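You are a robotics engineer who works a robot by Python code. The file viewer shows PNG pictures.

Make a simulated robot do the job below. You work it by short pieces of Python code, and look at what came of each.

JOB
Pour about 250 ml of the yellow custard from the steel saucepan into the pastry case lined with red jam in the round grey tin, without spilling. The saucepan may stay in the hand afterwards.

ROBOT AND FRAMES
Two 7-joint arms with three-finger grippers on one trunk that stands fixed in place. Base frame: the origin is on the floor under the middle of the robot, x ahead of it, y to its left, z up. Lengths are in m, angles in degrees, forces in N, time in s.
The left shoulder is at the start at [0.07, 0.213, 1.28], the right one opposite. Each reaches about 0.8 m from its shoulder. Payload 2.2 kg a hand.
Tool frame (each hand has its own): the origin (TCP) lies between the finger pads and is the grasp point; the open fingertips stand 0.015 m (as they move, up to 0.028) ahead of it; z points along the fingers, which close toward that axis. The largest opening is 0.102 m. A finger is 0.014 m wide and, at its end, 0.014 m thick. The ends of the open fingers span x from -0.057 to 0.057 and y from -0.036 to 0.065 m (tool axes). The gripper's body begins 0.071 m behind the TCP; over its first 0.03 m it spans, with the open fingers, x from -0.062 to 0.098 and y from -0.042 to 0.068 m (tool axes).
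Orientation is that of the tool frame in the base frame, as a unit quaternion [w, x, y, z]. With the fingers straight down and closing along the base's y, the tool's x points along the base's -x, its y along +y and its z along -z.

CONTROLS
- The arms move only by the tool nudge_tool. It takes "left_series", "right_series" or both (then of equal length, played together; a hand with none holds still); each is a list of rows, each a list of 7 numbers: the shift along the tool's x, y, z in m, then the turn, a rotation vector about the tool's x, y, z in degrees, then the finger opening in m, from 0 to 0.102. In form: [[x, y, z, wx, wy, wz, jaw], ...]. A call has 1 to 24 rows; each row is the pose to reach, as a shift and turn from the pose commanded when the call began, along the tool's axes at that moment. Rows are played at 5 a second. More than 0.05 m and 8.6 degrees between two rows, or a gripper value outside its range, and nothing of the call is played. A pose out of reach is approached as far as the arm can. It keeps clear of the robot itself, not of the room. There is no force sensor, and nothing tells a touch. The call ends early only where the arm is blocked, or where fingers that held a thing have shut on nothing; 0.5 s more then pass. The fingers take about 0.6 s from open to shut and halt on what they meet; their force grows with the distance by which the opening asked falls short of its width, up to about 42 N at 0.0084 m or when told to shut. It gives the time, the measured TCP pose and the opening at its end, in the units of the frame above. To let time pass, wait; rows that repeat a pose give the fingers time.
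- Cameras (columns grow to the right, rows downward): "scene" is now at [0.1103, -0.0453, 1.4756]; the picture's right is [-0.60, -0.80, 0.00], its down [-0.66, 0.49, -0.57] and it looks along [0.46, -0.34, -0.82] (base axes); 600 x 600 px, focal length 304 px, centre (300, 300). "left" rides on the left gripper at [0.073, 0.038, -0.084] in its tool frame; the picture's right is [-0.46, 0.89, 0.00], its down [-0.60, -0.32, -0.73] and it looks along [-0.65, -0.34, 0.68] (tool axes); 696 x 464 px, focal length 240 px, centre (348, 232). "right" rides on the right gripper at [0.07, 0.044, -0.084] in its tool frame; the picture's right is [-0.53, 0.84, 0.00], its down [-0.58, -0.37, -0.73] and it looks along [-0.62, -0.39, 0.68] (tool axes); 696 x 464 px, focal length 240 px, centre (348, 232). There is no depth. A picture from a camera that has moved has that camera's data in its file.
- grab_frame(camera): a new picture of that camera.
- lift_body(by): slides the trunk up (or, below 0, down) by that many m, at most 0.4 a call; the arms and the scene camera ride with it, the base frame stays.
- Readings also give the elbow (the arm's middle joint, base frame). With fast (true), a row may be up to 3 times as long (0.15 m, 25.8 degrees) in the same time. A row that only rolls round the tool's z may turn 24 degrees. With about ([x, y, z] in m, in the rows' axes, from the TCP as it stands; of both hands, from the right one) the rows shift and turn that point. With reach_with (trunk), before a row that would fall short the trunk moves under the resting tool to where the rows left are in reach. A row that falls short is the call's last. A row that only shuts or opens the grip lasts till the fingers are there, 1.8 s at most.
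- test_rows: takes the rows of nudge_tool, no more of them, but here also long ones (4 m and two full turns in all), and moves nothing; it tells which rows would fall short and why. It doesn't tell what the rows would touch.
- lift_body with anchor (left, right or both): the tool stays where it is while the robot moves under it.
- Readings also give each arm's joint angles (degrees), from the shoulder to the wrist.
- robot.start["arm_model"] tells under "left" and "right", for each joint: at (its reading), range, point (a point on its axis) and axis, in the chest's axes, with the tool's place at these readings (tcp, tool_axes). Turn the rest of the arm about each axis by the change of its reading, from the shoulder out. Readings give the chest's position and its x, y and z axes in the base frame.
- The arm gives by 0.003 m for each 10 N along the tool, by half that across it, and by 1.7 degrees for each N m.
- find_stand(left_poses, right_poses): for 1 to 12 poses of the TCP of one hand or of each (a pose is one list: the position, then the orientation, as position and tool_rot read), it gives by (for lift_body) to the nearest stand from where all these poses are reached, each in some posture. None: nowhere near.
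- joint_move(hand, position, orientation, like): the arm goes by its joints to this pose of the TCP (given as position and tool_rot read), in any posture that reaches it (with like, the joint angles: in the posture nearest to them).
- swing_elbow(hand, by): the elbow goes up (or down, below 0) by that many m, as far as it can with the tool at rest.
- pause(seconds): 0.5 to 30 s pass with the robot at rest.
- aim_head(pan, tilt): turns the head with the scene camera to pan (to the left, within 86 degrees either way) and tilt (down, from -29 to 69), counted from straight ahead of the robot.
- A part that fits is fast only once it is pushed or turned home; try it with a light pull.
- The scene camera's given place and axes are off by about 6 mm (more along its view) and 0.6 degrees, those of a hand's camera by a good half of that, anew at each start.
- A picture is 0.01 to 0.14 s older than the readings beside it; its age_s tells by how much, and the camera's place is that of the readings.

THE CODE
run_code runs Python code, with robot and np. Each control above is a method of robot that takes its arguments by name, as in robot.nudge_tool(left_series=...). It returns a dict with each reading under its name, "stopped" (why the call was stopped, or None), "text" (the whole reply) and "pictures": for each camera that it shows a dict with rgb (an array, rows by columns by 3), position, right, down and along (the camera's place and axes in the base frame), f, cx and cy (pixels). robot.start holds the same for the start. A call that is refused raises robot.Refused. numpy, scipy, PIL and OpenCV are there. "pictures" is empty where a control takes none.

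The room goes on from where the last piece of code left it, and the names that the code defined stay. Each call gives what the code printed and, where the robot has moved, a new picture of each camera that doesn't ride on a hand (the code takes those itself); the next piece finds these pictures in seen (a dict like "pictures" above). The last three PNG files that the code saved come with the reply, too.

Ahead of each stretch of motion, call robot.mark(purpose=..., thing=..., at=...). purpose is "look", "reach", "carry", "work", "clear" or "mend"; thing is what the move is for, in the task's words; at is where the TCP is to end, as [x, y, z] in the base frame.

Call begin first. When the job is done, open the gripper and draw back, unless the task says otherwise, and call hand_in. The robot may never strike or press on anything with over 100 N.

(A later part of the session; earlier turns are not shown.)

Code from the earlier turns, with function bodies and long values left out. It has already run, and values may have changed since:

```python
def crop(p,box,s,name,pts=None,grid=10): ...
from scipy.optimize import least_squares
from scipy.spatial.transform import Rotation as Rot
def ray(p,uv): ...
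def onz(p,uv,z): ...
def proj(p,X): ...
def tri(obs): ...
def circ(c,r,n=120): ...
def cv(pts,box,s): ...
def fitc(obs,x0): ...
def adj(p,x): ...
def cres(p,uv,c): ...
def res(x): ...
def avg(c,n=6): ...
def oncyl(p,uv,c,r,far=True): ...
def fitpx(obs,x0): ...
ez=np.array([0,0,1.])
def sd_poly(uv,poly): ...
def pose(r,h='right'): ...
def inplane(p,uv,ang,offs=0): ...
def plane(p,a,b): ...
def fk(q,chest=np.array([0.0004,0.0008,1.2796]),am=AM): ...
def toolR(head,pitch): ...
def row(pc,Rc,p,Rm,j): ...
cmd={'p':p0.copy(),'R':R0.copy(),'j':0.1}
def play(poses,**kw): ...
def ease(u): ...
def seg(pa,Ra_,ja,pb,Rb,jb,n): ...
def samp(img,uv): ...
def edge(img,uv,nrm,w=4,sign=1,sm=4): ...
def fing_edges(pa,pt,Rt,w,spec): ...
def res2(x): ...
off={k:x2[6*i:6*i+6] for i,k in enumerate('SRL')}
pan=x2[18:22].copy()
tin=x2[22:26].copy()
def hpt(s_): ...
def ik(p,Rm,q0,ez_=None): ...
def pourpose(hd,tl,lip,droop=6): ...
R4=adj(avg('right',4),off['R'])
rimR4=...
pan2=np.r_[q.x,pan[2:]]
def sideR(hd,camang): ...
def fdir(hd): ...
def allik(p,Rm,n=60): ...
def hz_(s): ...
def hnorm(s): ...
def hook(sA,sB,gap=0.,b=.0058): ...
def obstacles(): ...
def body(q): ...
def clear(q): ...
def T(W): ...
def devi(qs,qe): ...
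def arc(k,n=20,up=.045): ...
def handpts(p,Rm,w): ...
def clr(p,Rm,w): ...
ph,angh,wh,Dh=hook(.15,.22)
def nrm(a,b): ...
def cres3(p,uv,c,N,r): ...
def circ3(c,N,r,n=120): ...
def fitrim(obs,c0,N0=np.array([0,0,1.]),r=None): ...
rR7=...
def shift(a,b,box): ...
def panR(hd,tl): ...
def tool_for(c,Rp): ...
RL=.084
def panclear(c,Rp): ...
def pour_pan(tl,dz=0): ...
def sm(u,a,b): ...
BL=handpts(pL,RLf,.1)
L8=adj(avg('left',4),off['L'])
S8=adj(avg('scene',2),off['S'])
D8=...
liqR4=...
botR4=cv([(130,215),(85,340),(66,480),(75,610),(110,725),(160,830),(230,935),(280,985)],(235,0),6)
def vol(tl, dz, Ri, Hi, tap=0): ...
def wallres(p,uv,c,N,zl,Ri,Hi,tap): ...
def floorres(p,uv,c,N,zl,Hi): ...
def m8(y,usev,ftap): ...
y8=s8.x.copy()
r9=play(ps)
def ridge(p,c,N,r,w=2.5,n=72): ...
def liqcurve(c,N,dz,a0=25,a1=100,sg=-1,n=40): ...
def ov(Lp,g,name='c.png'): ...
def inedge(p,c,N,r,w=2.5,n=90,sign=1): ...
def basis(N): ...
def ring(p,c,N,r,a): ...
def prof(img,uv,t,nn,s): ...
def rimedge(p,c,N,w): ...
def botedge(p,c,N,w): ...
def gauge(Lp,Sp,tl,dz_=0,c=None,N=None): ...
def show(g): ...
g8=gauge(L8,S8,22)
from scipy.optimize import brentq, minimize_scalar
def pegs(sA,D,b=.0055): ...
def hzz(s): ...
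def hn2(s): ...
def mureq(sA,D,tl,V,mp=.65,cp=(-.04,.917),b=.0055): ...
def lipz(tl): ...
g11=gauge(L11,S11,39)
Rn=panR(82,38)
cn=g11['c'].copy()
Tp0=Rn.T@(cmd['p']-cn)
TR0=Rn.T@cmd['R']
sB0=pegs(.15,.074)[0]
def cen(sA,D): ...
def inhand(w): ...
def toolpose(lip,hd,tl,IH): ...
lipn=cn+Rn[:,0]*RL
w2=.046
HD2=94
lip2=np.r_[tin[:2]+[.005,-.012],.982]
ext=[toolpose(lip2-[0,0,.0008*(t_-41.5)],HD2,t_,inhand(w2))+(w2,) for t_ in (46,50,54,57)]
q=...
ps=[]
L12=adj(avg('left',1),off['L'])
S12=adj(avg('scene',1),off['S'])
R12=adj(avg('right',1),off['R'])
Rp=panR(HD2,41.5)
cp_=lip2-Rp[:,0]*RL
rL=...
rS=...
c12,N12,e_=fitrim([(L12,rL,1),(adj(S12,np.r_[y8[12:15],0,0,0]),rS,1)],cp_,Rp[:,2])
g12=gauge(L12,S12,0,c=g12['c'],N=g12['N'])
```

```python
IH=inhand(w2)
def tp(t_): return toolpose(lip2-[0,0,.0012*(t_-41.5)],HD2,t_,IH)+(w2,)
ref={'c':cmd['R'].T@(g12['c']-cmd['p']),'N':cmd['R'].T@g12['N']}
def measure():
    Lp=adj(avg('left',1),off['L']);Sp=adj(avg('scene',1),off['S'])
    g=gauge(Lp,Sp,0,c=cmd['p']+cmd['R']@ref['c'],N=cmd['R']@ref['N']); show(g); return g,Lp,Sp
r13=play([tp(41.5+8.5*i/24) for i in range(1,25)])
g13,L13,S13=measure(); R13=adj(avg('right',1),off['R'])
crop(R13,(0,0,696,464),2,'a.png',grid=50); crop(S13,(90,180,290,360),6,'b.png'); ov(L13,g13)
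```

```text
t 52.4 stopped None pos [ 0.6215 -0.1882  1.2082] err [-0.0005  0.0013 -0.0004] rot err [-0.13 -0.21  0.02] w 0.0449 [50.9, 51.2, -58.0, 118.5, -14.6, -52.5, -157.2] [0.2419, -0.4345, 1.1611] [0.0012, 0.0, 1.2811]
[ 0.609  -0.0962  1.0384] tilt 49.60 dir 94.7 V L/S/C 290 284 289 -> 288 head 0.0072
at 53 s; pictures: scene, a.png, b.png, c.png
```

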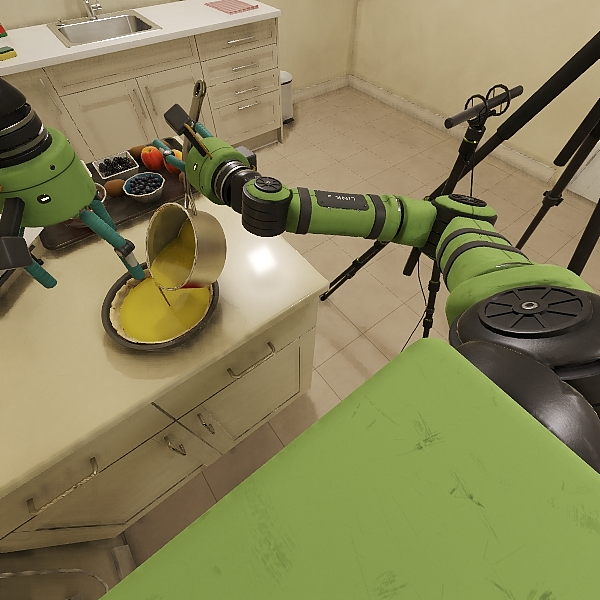

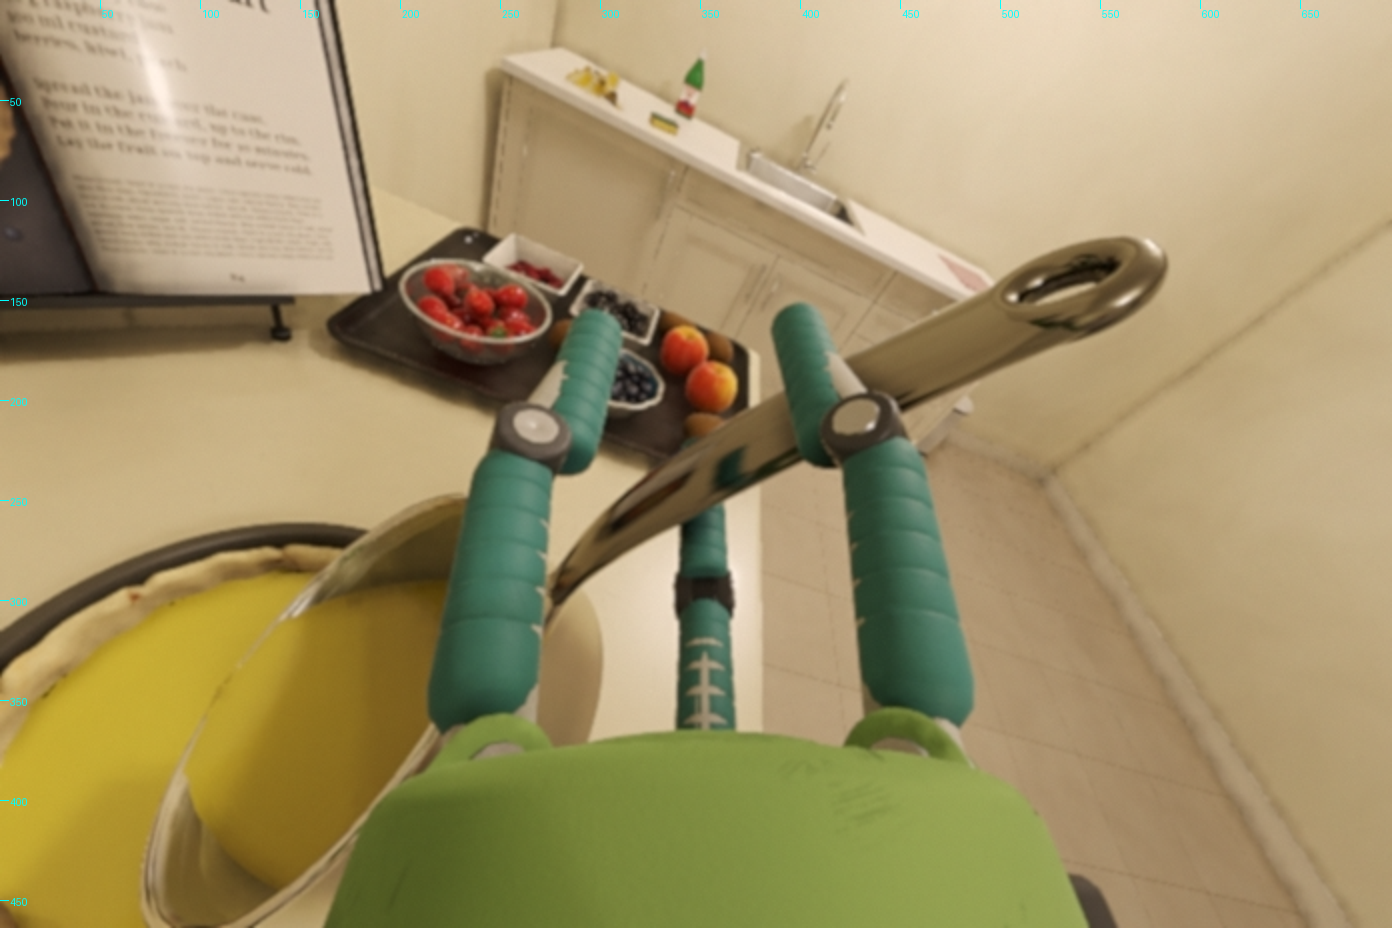

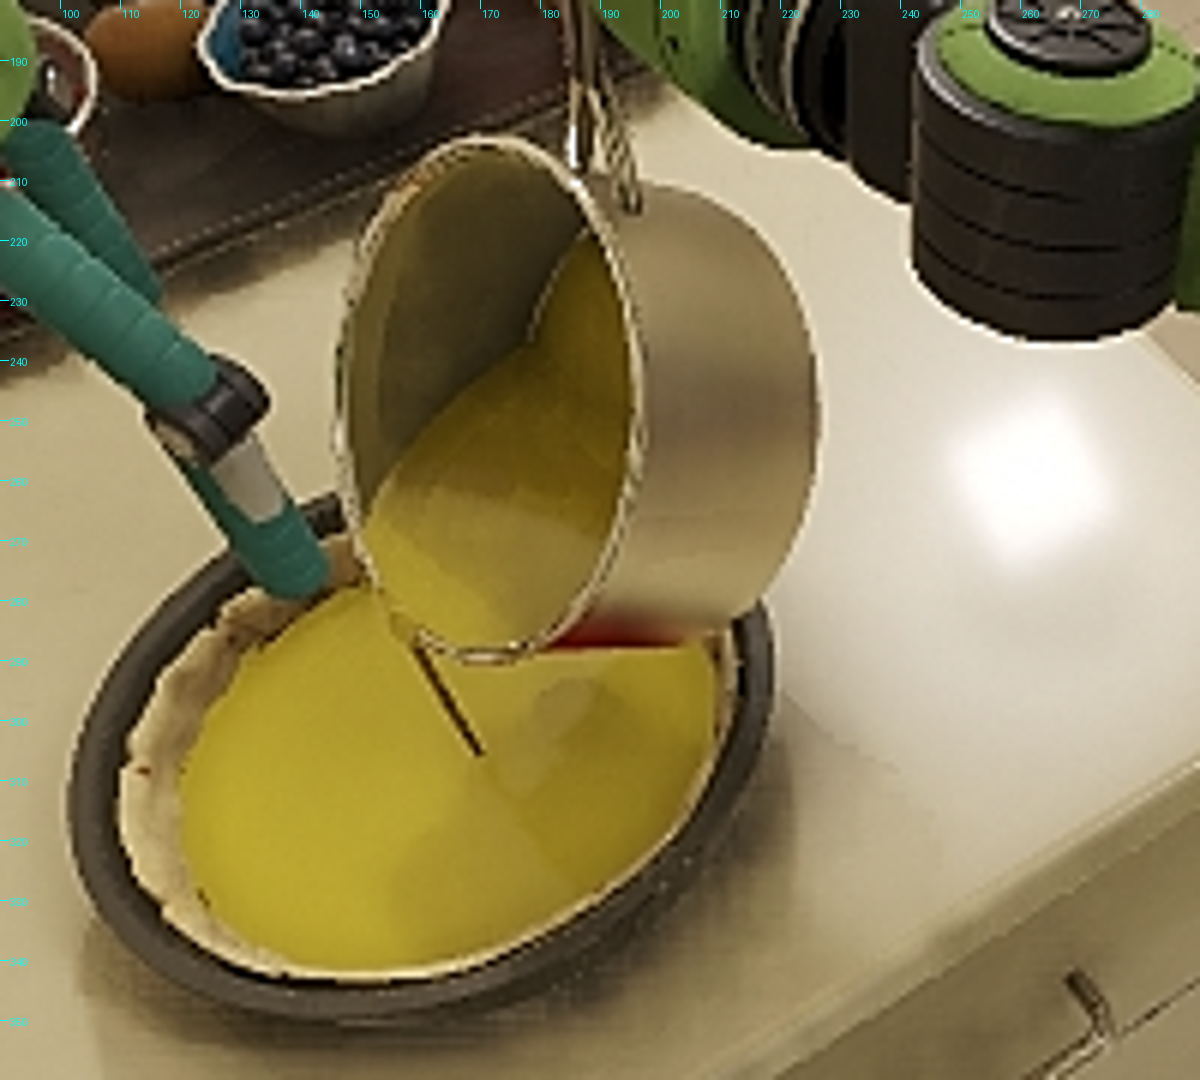

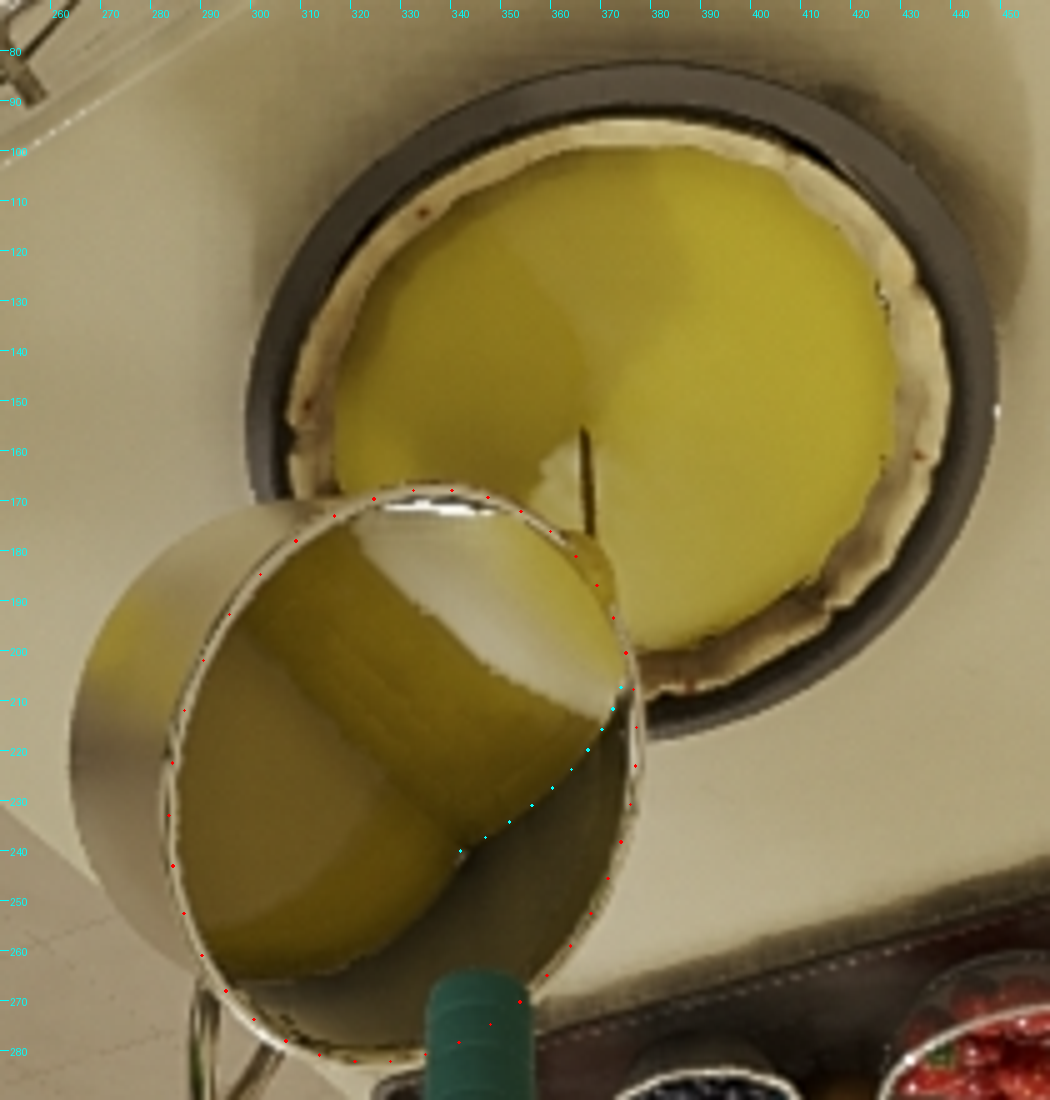

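```python
def tb(t_):
    z=np.interp(t_,[0,10,22,32,41.5,52],[1.02,1.01,.998,.989,.982,.982-.0012*10.5])
    return toolpose(np.r_[lip2[:2],z],HD2,t_,IH)+(w2,)
ref={'c':cmd['R'].T@(g13['c']-cmd['p']),'N':cmd['R'].T@g13['N']}
r14=play([tp(50+2*i/5) for i in range(1,6)])
for k in range(10):
    g14,L14,S14=measure()
    if np.median([g14['VL'],g14['VS'],g14['VC']])<=240: break
r15=play([tb(t_) for t_ in (50.5,48,45,41.5,38,34.5,31,28,25.5,23.5,22.4,22)])
g15,L15,S15=measure(); R15=adj(avg('right',1),off['R'])
crop(R15,(0,0,696,464),2,'a.png',grid=50); crop(S15,(90,180,290,360),6,'b.png'); ov(L15,g15)
```

```text
t 54.2 stopped None pos [ 0.6201 -0.1824  1.2089] err [-0.0013 -0.0012 -0.0023] rot err [-0.42 -0.22  0.05] w 0.0449 [51.9, 50.5, -59.0, 118.8, -14.7, -53.8, -159.2] [0.2447, -0.429, 1.1625] [0.0011, 0.0002, 1.2811]
[ 0.6092 -0.0951  1.0375] tilt 51.80 dir 94.5 V L/S/C 261 259 259 -> 260 head 0.0070
[ 0.6084 -0.0944  1.0383] tilt 51.80 dir 94.4 V L/S/C 254 254 252 -> 253 head 0.0064
[ 0.6086 -0.0944  1.0381] tilt 51.67 dir 94.3 V L/S/C 254 255 255 -> 255 head 0.0063
[ 0.6086 -0.0946  1.038 ] tilt 51.74 dir 94.2 V L/S/C 256 256 252 -> 255 head 0.0065
[ 0.6087 -0.0945  1.0378] tilt 51.65 dir 94.3 V L/S/C 255 255 253 -> 254 head 0.0064
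[ 0.6085 -0.0945  1.0381] tilt 51.75 dir 94.3 V L/S/C 255 255 253 -> 254 head 0.0064
[ 0.6085 -0.0945  1.0382] tilt 51.75 dir 94.2 V L/S/C 255 256 252 -> 254 head 0.0065
[ 0.6086 -0.0946  1.038 ] tilt 51.73 dir 94.2 V L/S/C 255 256 254 -> 255 head 0.0065
[ 0.6086 -0.0945  1.0379] tilt 51.62 dir 94.2 V L/S/C 254 256 254 -> 255 head 0.0063
[ 0.6086 -0.0945  1.0381] tilt 51.78 dir 94.3 V L/S/C 254 254 253 -> 254 head 0.0065
t 57.6 stopped None pos [ 0.6266 -0.284   1.137 ] err [-0.0019 -0.0006 -0.0016] rot err [ 0.01 -0.21 -0.21] w 0.0452 [28.8, 56.3, -41.0, 108.3, -30.5, -31.8, -118.1] [0.1773, -0.4552, 1.1315] [0.0011, 0.0, 1.2811]
[ 0.6104 -0.1246  1.0263] tilt 22.55 dir 100.9 V L/S/C 283 267 260 -> 270 head -0.0250
at 58 s; pictures: scene, a.png, b.png, c.png
```

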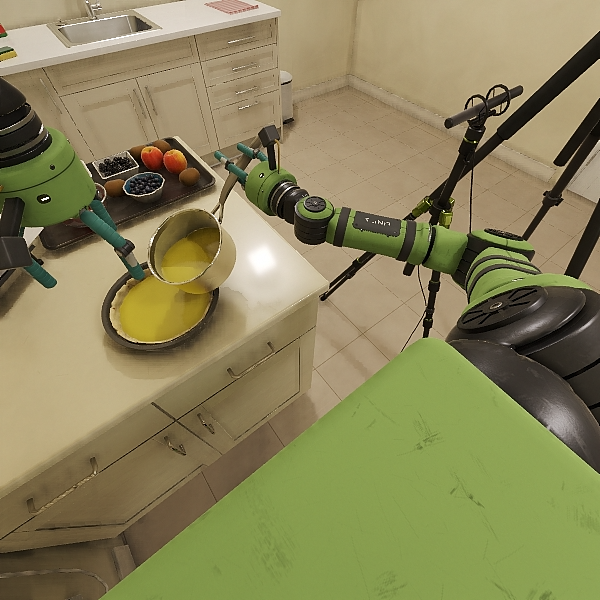

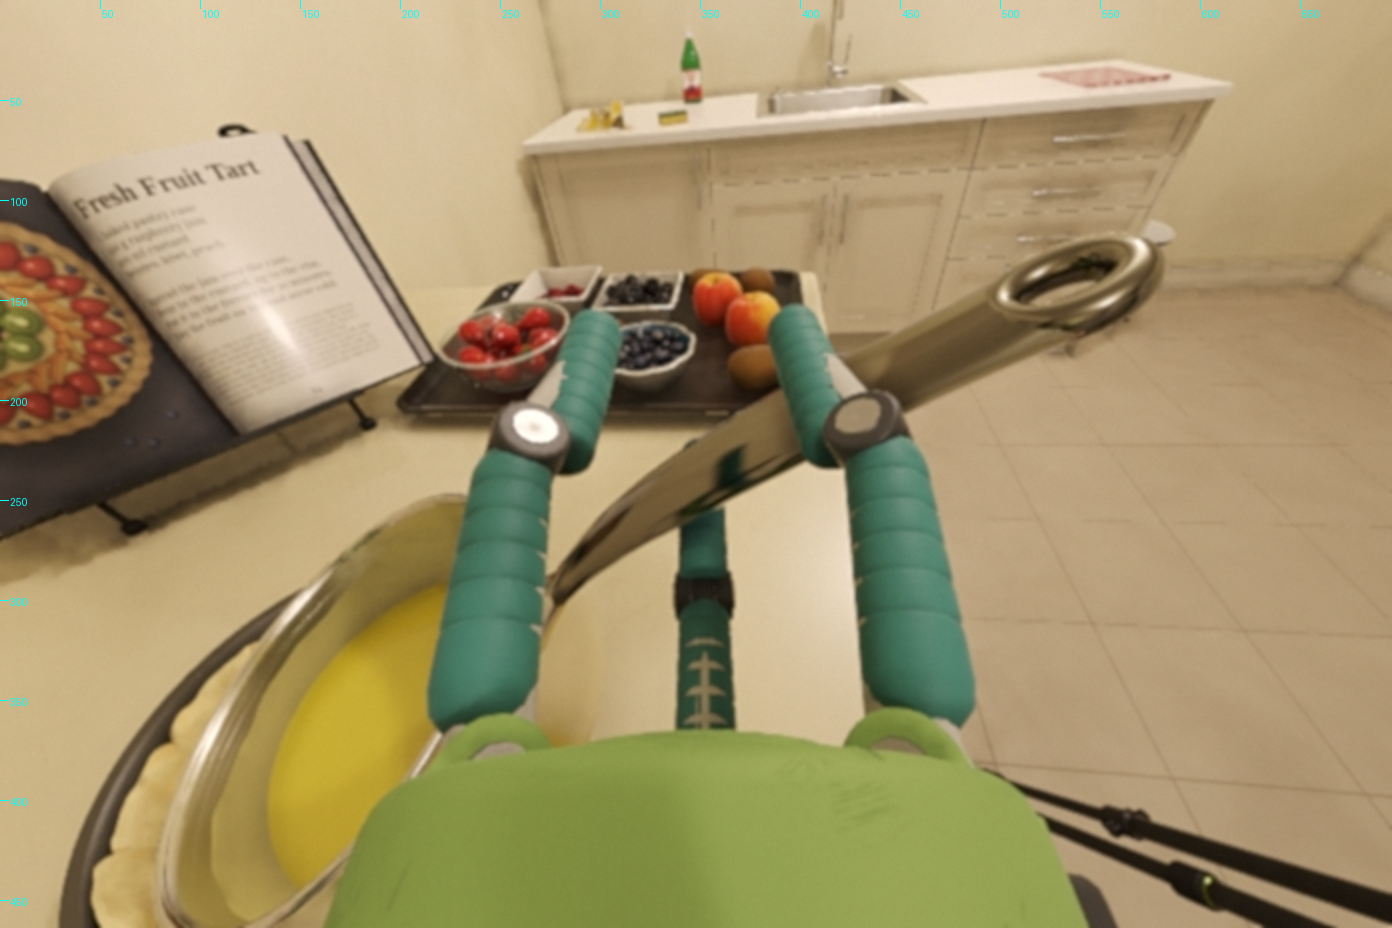

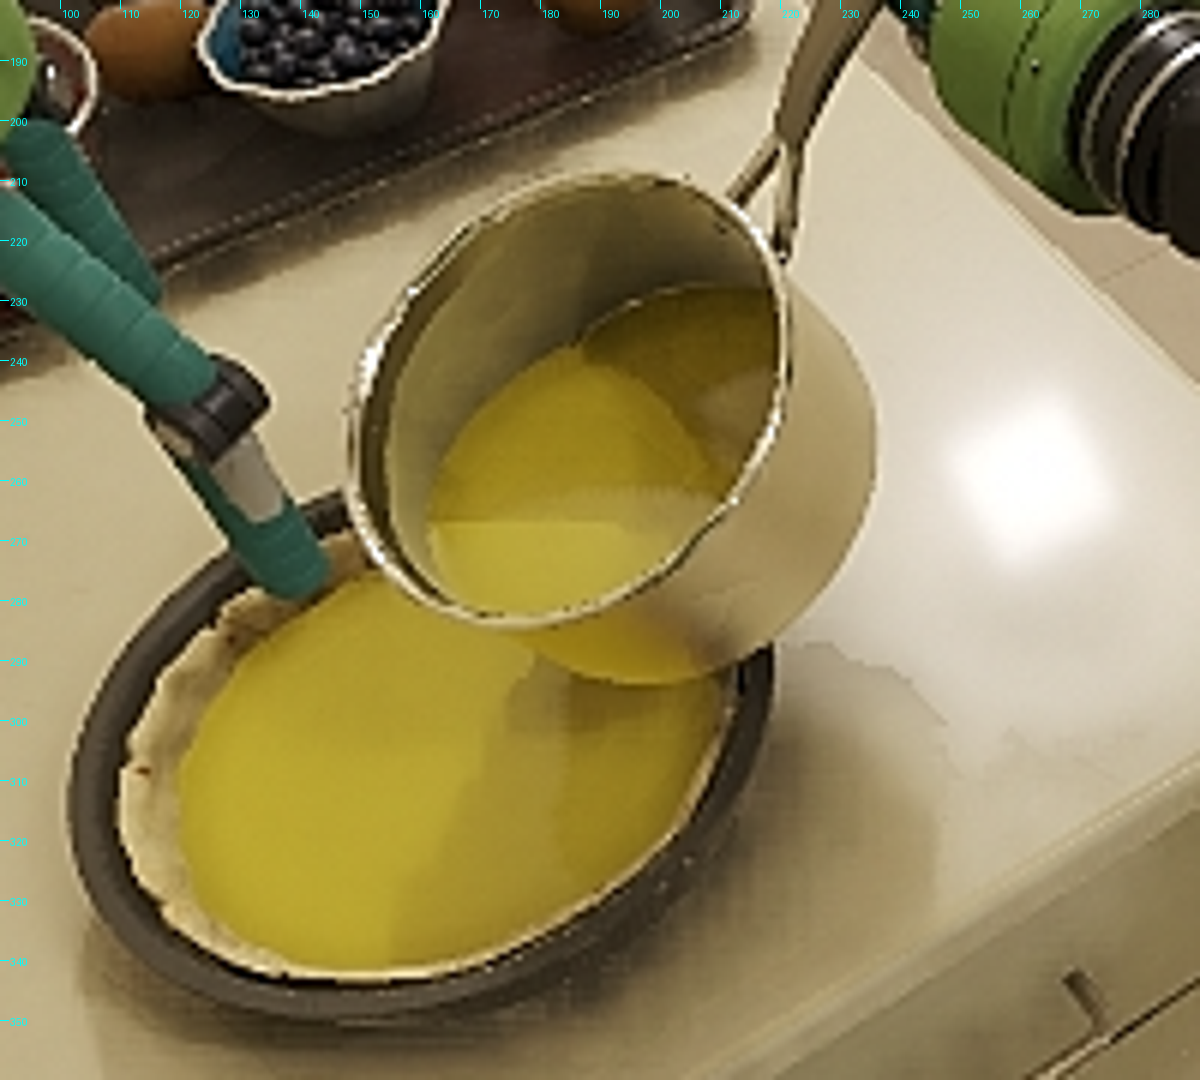

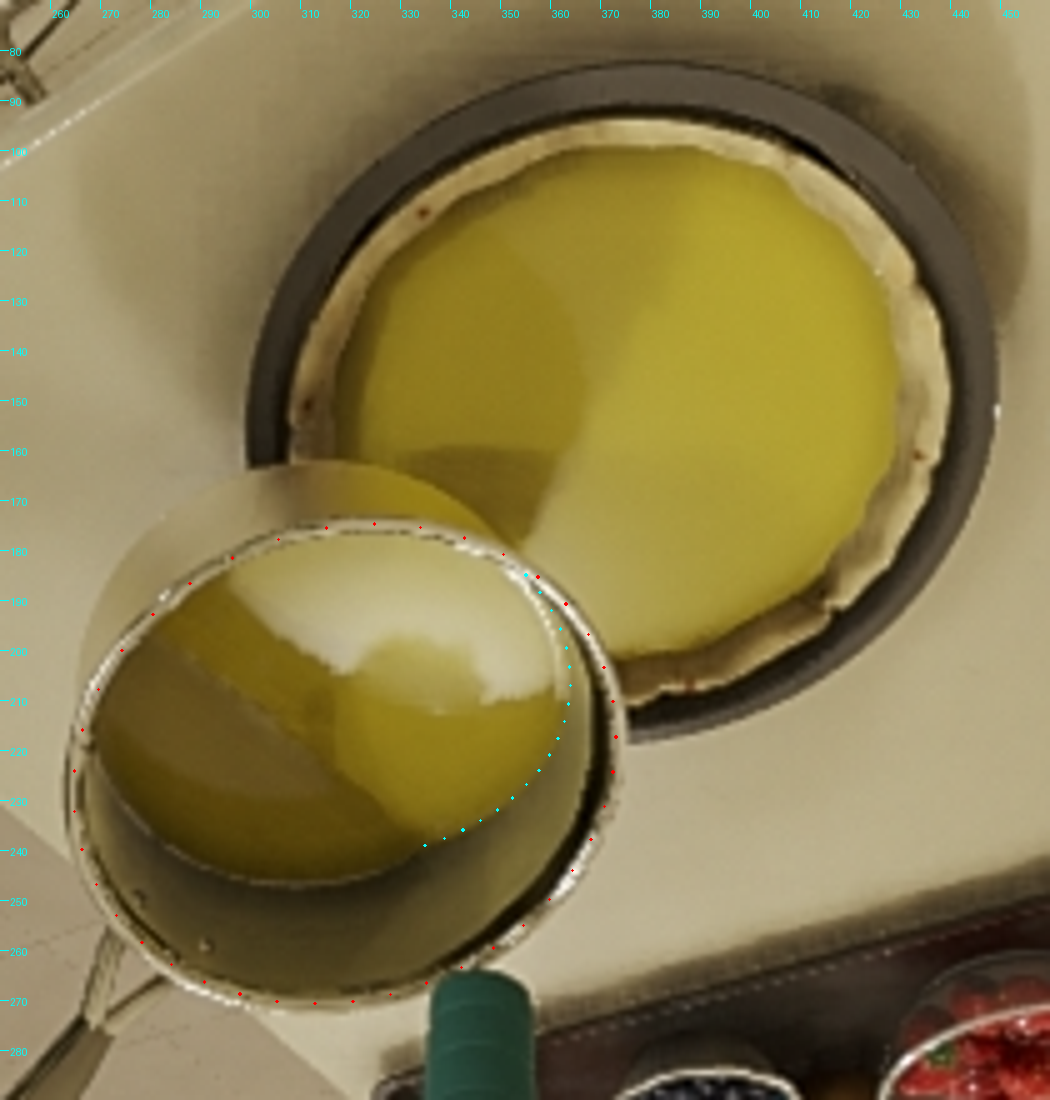

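```python
L16=adj(avg('left',4),off['L']); S16=adj(avg('scene',3),off['S'])
g16=gauge(L16,S16,0,c=g15['c'],N=g15['N']); show(g16)
for _ in range(3): g16=gauge(L16,S16,0,c=g16['c'],N=g16['N']); show(g16)
gg=g8
for _ in range(3): gg=gauge(L8,S8,0,c=gg['c'],N=gg['N']); show(gg)
crop(L16,(255,150,385,280),10,'a.png')
crop(S16,(140,200,245,300),12,'b.png')
```

```text
[ 0.6104 -0.1246  1.0261] tilt 22.64 dir 101.0 V L/S/C 283 268 261 -> 271 head -0.0249
[ 0.6104 -0.1246  1.0262] tilt 22.64 dir 101.0 V L/S/C 284 268 261 -> 271 head -0.0249
[ 0.6104 -0.1246  1.0261] tilt 22.66 dir 101.1 V L/S/C 284 268 261 -> 271 head -0.0248
[ 0.6105 -0.1246  1.0261] tilt 22.66 dir 101.1 V L/S/C 284 269 261 -> 271 head -0.0248
[ 0.6018 -0.1063  1.0277] tilt 21.81 dir 79.7 V L/S/C 486 479 483 -> 483 head -0.0149
[ 0.6018 -0.1063  1.0277] tilt 21.82 dir 79.7 V L/S/C 487 479 484 -> 483 head -0.0149
[ 0.6018 -0.1063  1.0277] tilt 21.82 dir 79.7 V L/S/C 486 480 483 -> 483 head -0.0149
at 58 s; pictures: a.png, b.png
```

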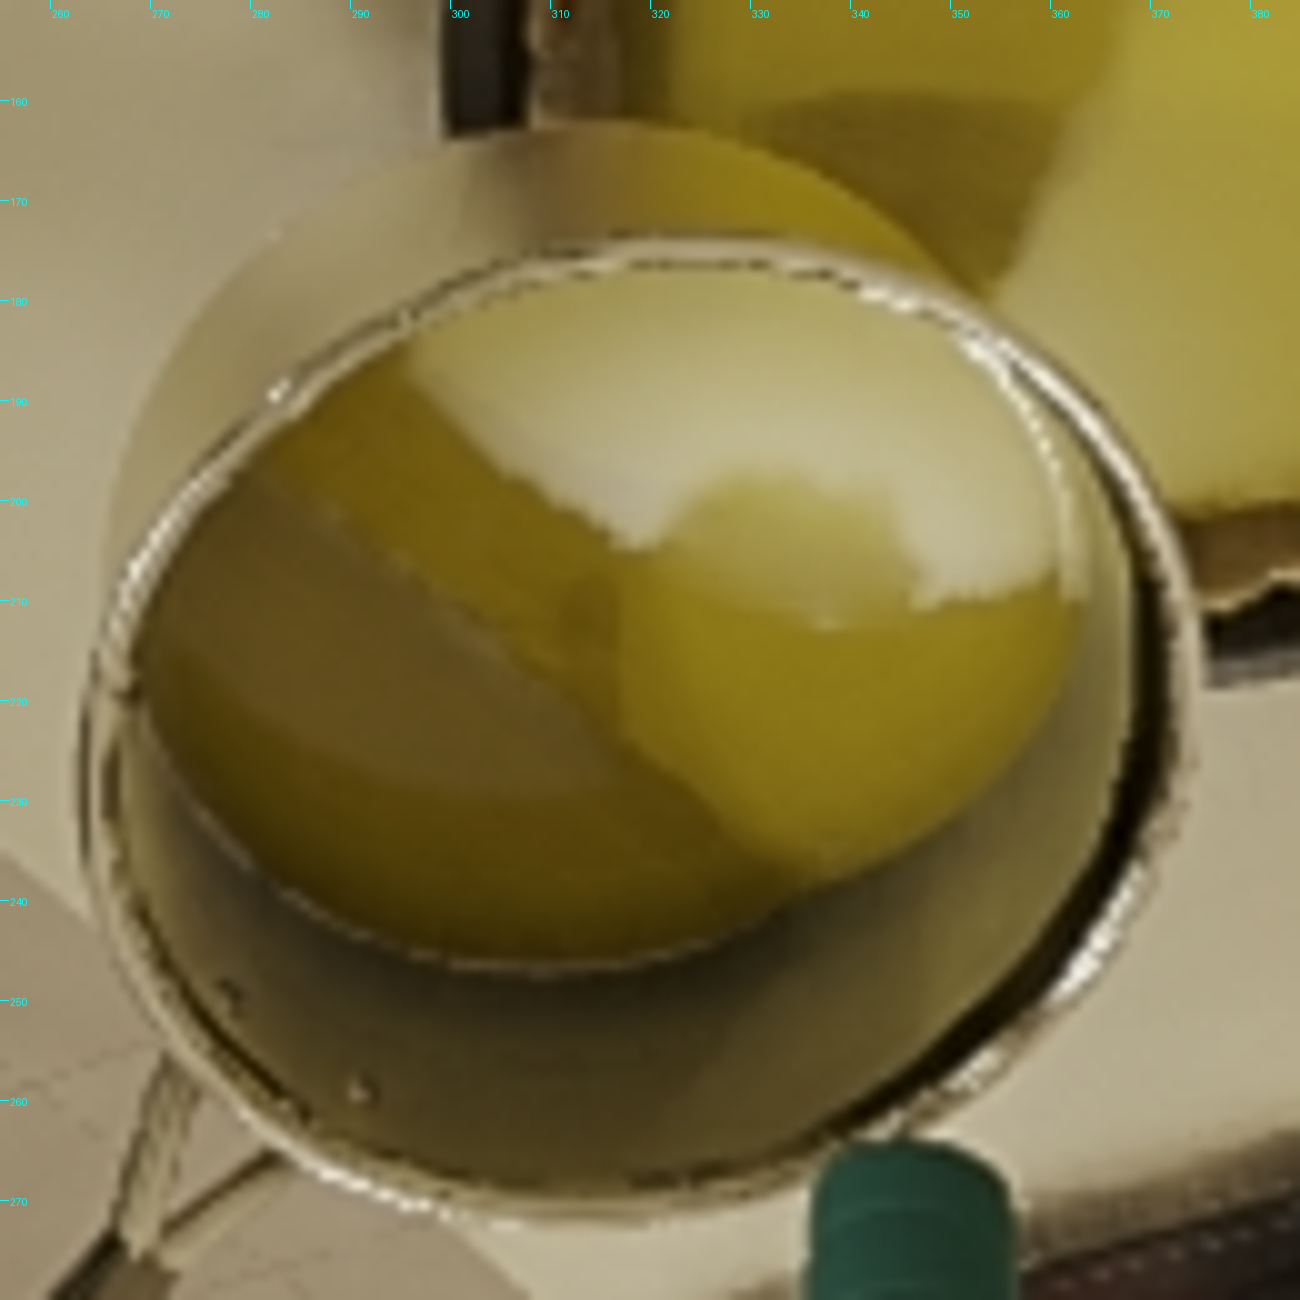

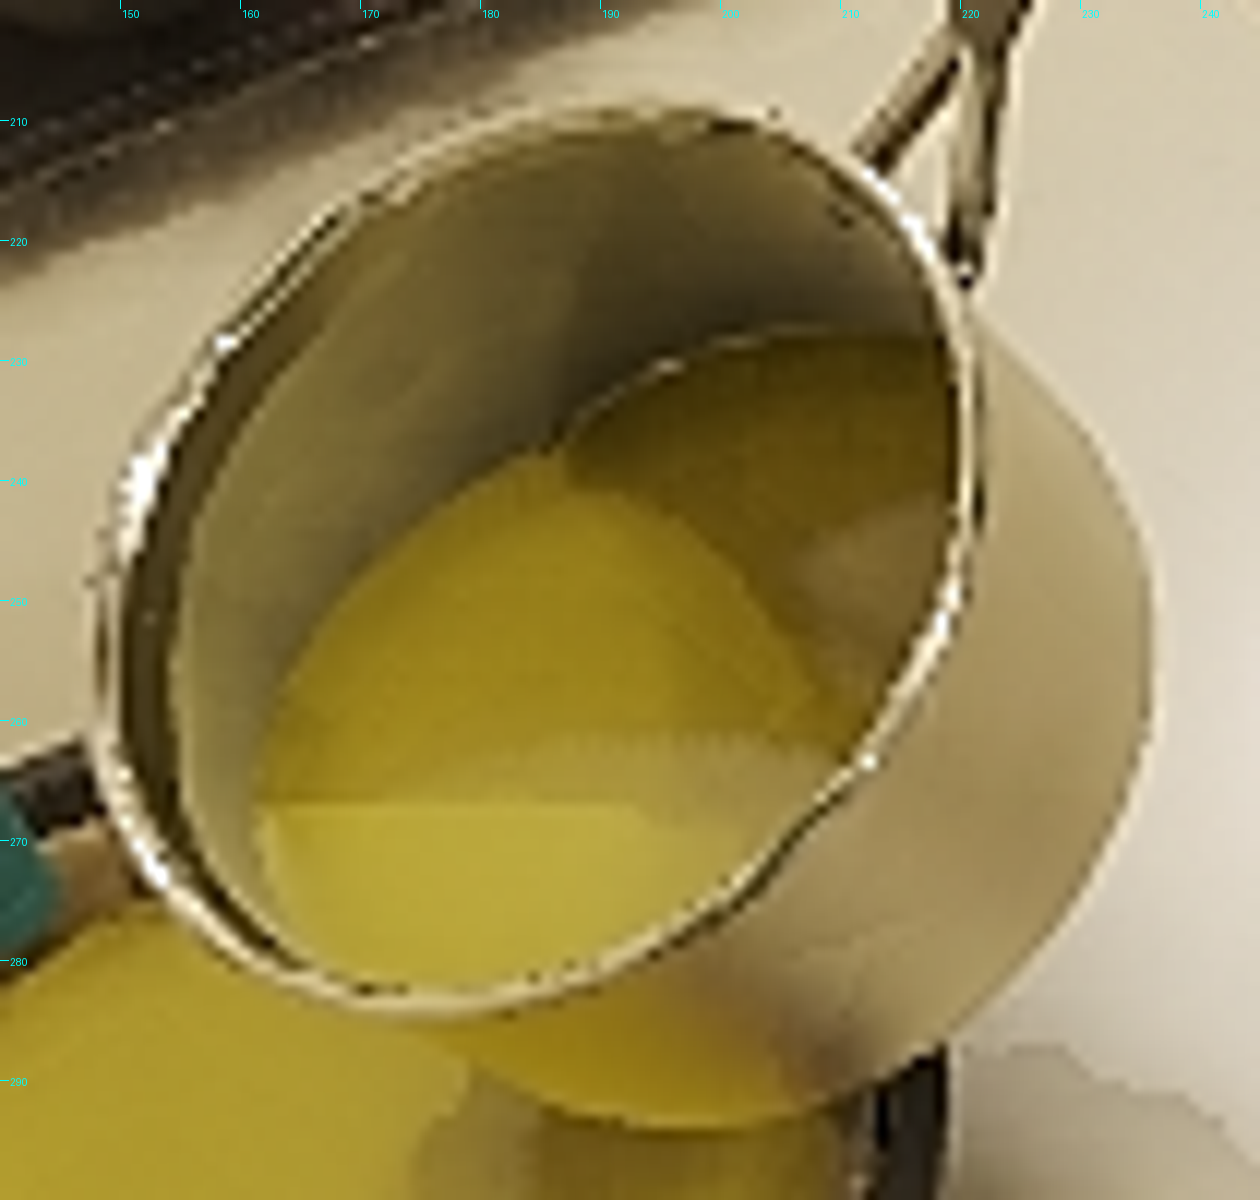

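```python
kL2=((255,150),10);kS2=((140,200),12)
D16=dict(
rimL=cv([(690,249),(560,263),(440,300),(330,360),(230,455),(150,560),(105,680),(92,800),(115,935),(180,1050),(270,1140),(390,1195),(540,1216),(700,1205),(800,1175),(975,1075),(1090,960),(1165,820),(1190,680),(1170,550),(1105,435),(1020,355),(900,288),(800,258)],*kL2),
rimS=cv([(660,110),(550,120),(440,163),(330,230),(230,340),(145,475),(103,620),(108,750),(155,872),(235,955),(330,995),(450,1005),(580,980),(700,922),(800,838),(880,740),(945,615),(972,470),(962,320),(915,222),(850,163),(760,122)],*kS2),
botL=cv([(900,232),(820,175),(720,135),(610,120),(490,135),(380,172),(280,232),(190,318),(130,420),(103,530)],*kL2),
botS=cv([(1030,350),(1100,435),(1142,540),(1156,660),(1135,790),(1075,910),(990,1005),(880,1080),(760,1125),(640,1125),(530,1095),(460,1050)],*kS2),
flL=cv([(160,755),(200,820),(250,868),(310,910),(380,942),(460,962),(560,969),(660,956),(730,935)],*kL2),
flS=cv([(590,408),(668,366),(740,341),(820,329),(900,332)],*kS2),
liqL=cv([(850,878),(920,838),(980,787),(1035,722),(1075,650),(1087,580),(1072,490),(1040,420)],*kL2),
liqS=cv([(500,465),(440,503),(380,552),(320,620),(275,700),(253,790),(262,880),(295,950)],*kS2),
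chL=cv([(265,468),(335,514),(400,562),(460,607),(520,660),(580,712)],*kL2))
st=[(L8,S8,D8,g8),(L16,S16,D16,g16)]
def mj(y,usev):
    Ri,Hi,Ro,Ho,d0,men=y[:6]; o=[[men/.001*.4]];V=[]
    for i,(Lp,Sp,D,g) in enumerate(st):
        z=y[14+6*i:20+6*i]; c=z[:3];N=nrm(*z[3:5])@g['N'];dz=z[5]; Sx=adj(Sp,np.r_[y[6:9]+(y[26:29] if i else 0),0,0,0])
        o+=[cres3(Lp,D['rimL'],c,N,pan[3]),cres3(Sx,D['rimS'],c,N,pan[3]),cres3(Lp,D['botL'],c-Ho*N,N,Ro),cres3(Sx,D['botS'],c-Ho*N,N,Ro),
            cres3(Lp,D['flL'],c-Hi*N,N,Ri-.0007),wallres(Lp,D['liqL'],c,N,c[2]-dz+men,Ri,Hi,0),wallres(Sx,D['liqS'],c,N,c[2]-dz+men,Ri,Hi,0),floorres(Lp,D['chL'],c,N,c[2]-dz,Hi)]
        if 'flS' in D: o.append(cres3(Sx,D['flS'],c-Hi*N,N,Ri-.0007))
        V+=[np.degrees(np.arccos(N[2])),vol(np.degrees(np.arccos(N[2])),dz,Ri,Hi)]
    c4=y[9:12];N4=nrm(*y[12:14])@ez
    o+=[cres3(R4,rimR4,c4,N4,pan[3])*.7,cres3(R4,botR4,c4-Ho*N4,N4,Ro)*.5,wallres(R4,liqR4,c4,N4,c4[2]-d0+men,Ri,Hi,0)*.7,y[6:9]/.002*.4,y[12:14]/np.radians(.3)*.4,y[26:29]/.001*.4,[(V[1]-vol(0,d0,Ri,Hi))*usev]]
    mj.V=V+[vol(0,d0,Ri,Hi)]; return np.concatenate(o)
for usev in (0,.2):
    sj=least_squares(mj,np.r_[.0815,.072,.0827,.073,.049,0,0,0,0,pan2[:3],0,0,g8['c'],0,0,.046,g16['c'],0,0,.057,0,0,0],x_scale=.01,args=(usev,)); mj(sj.x,usev)
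    print(sj.x[:6],np.round(mj.V,1),'poured',round(mj.V[1]-mj.V[3]),sj.fun.std().round(2))
```

```text
[ 0.0814  0.0704  0.0829  0.0723  0.0474 -0.0006] [ 21.5 470.2  22.7 240.7 477.7] poured 230 0.39
[ 0.0814  0.0702  0.0829  0.0723  0.0476 -0.0006] [ 21.5 469.6  22.7 240.  469.9] poured 230 0.4
at 58 s; pictures: none, as the robot has not moved
```

```python
def tb(t_):
    z=np.interp(t_,[0,10,22,32,41.5,56],[1.02,1.01,.998,.989,.982,.982-.0012*14.5])
    return toolpose(np.r_[lip2[:2],z],HD2,t_,IH)+(w2,)
robot.mark(purpose='work',thing='pour the yellow custard into the pastry case',at=[float(v) for v in tb(53.6)[0]])
r17=play([tb(t_) for t_ in (22.8,24.8,27.5,30.7,34,37.3,40.5,43.3,45.8,47.8,49.4,50.6,51.5,52.2,52.7,53.1,53.4,53.6)])
for k in range(8):
    g17,L17,S17=measure(); Vn=np.median([g17['VL'],g17['VS'],g17['VC']])
    if Vn<=236.5: break
    print(robot.pause(seconds=float(np.clip((Vn-236)/14,.5,1.5)))['t'])
if Vn<=236.5:
    r18=play([tb(t_) for t_ in (52,49.5,46.3,43,39.5,36,32.5,29.5,27,25,23.8,23.3)])
    g18,L18,S18=measure(); R18=adj(avg('right',1),off['R'])
    crop(R18,(0,0,696,464),2,'a.png',grid=50); crop(S18,(90,180,290,360),6,'b.png'); ov(L18,g18)
else: ov(L17,g17)
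```

```text
t 61.4 stopped None pos [ 0.6194 -0.1752  1.2119] err [-0.0015 -0.0008 -0.0011] rot err [ 0.1  -0.33  0.08] w 0.0445 [56.8, 50.7, -64.2, 118.9, -13.8, -55.8, -158.5] [0.253, -0.4301, 1.1739] [0.0014, -0.0003, 1.2802]
[ 0.6087 -0.0925  1.0374] tilt 53.22 dir 93.7 V L/S/C 245 246 239 -> 243 head 0.0071
62.5
[ 0.6084 -0.0914  1.0384] tilt 53.33 dir 94.0 V L/S/C 233 233 223 -> 230 head 0.0061
t 65.7 stopped None pos [ 0.6281 -0.2793  1.1427] err [-0.0002  0.0008 -0.0001] rot err [-0.16 -0.29 -0.25] w 0.0457 [34.3, 58.7, -47.9, 109.2, -31.0, -34.8, -115.5] [0.1846, -0.4622, 1.1449] [0.0015, -0.0004, 1.2802]
[ 0.6121 -0.1233  1.0281] tilt 23.79 dir 100.0 V L/S/C 252 236 232 -> 240 head -0.0254
at 66 s; pictures: scene, a.png, b.png, c.png
```

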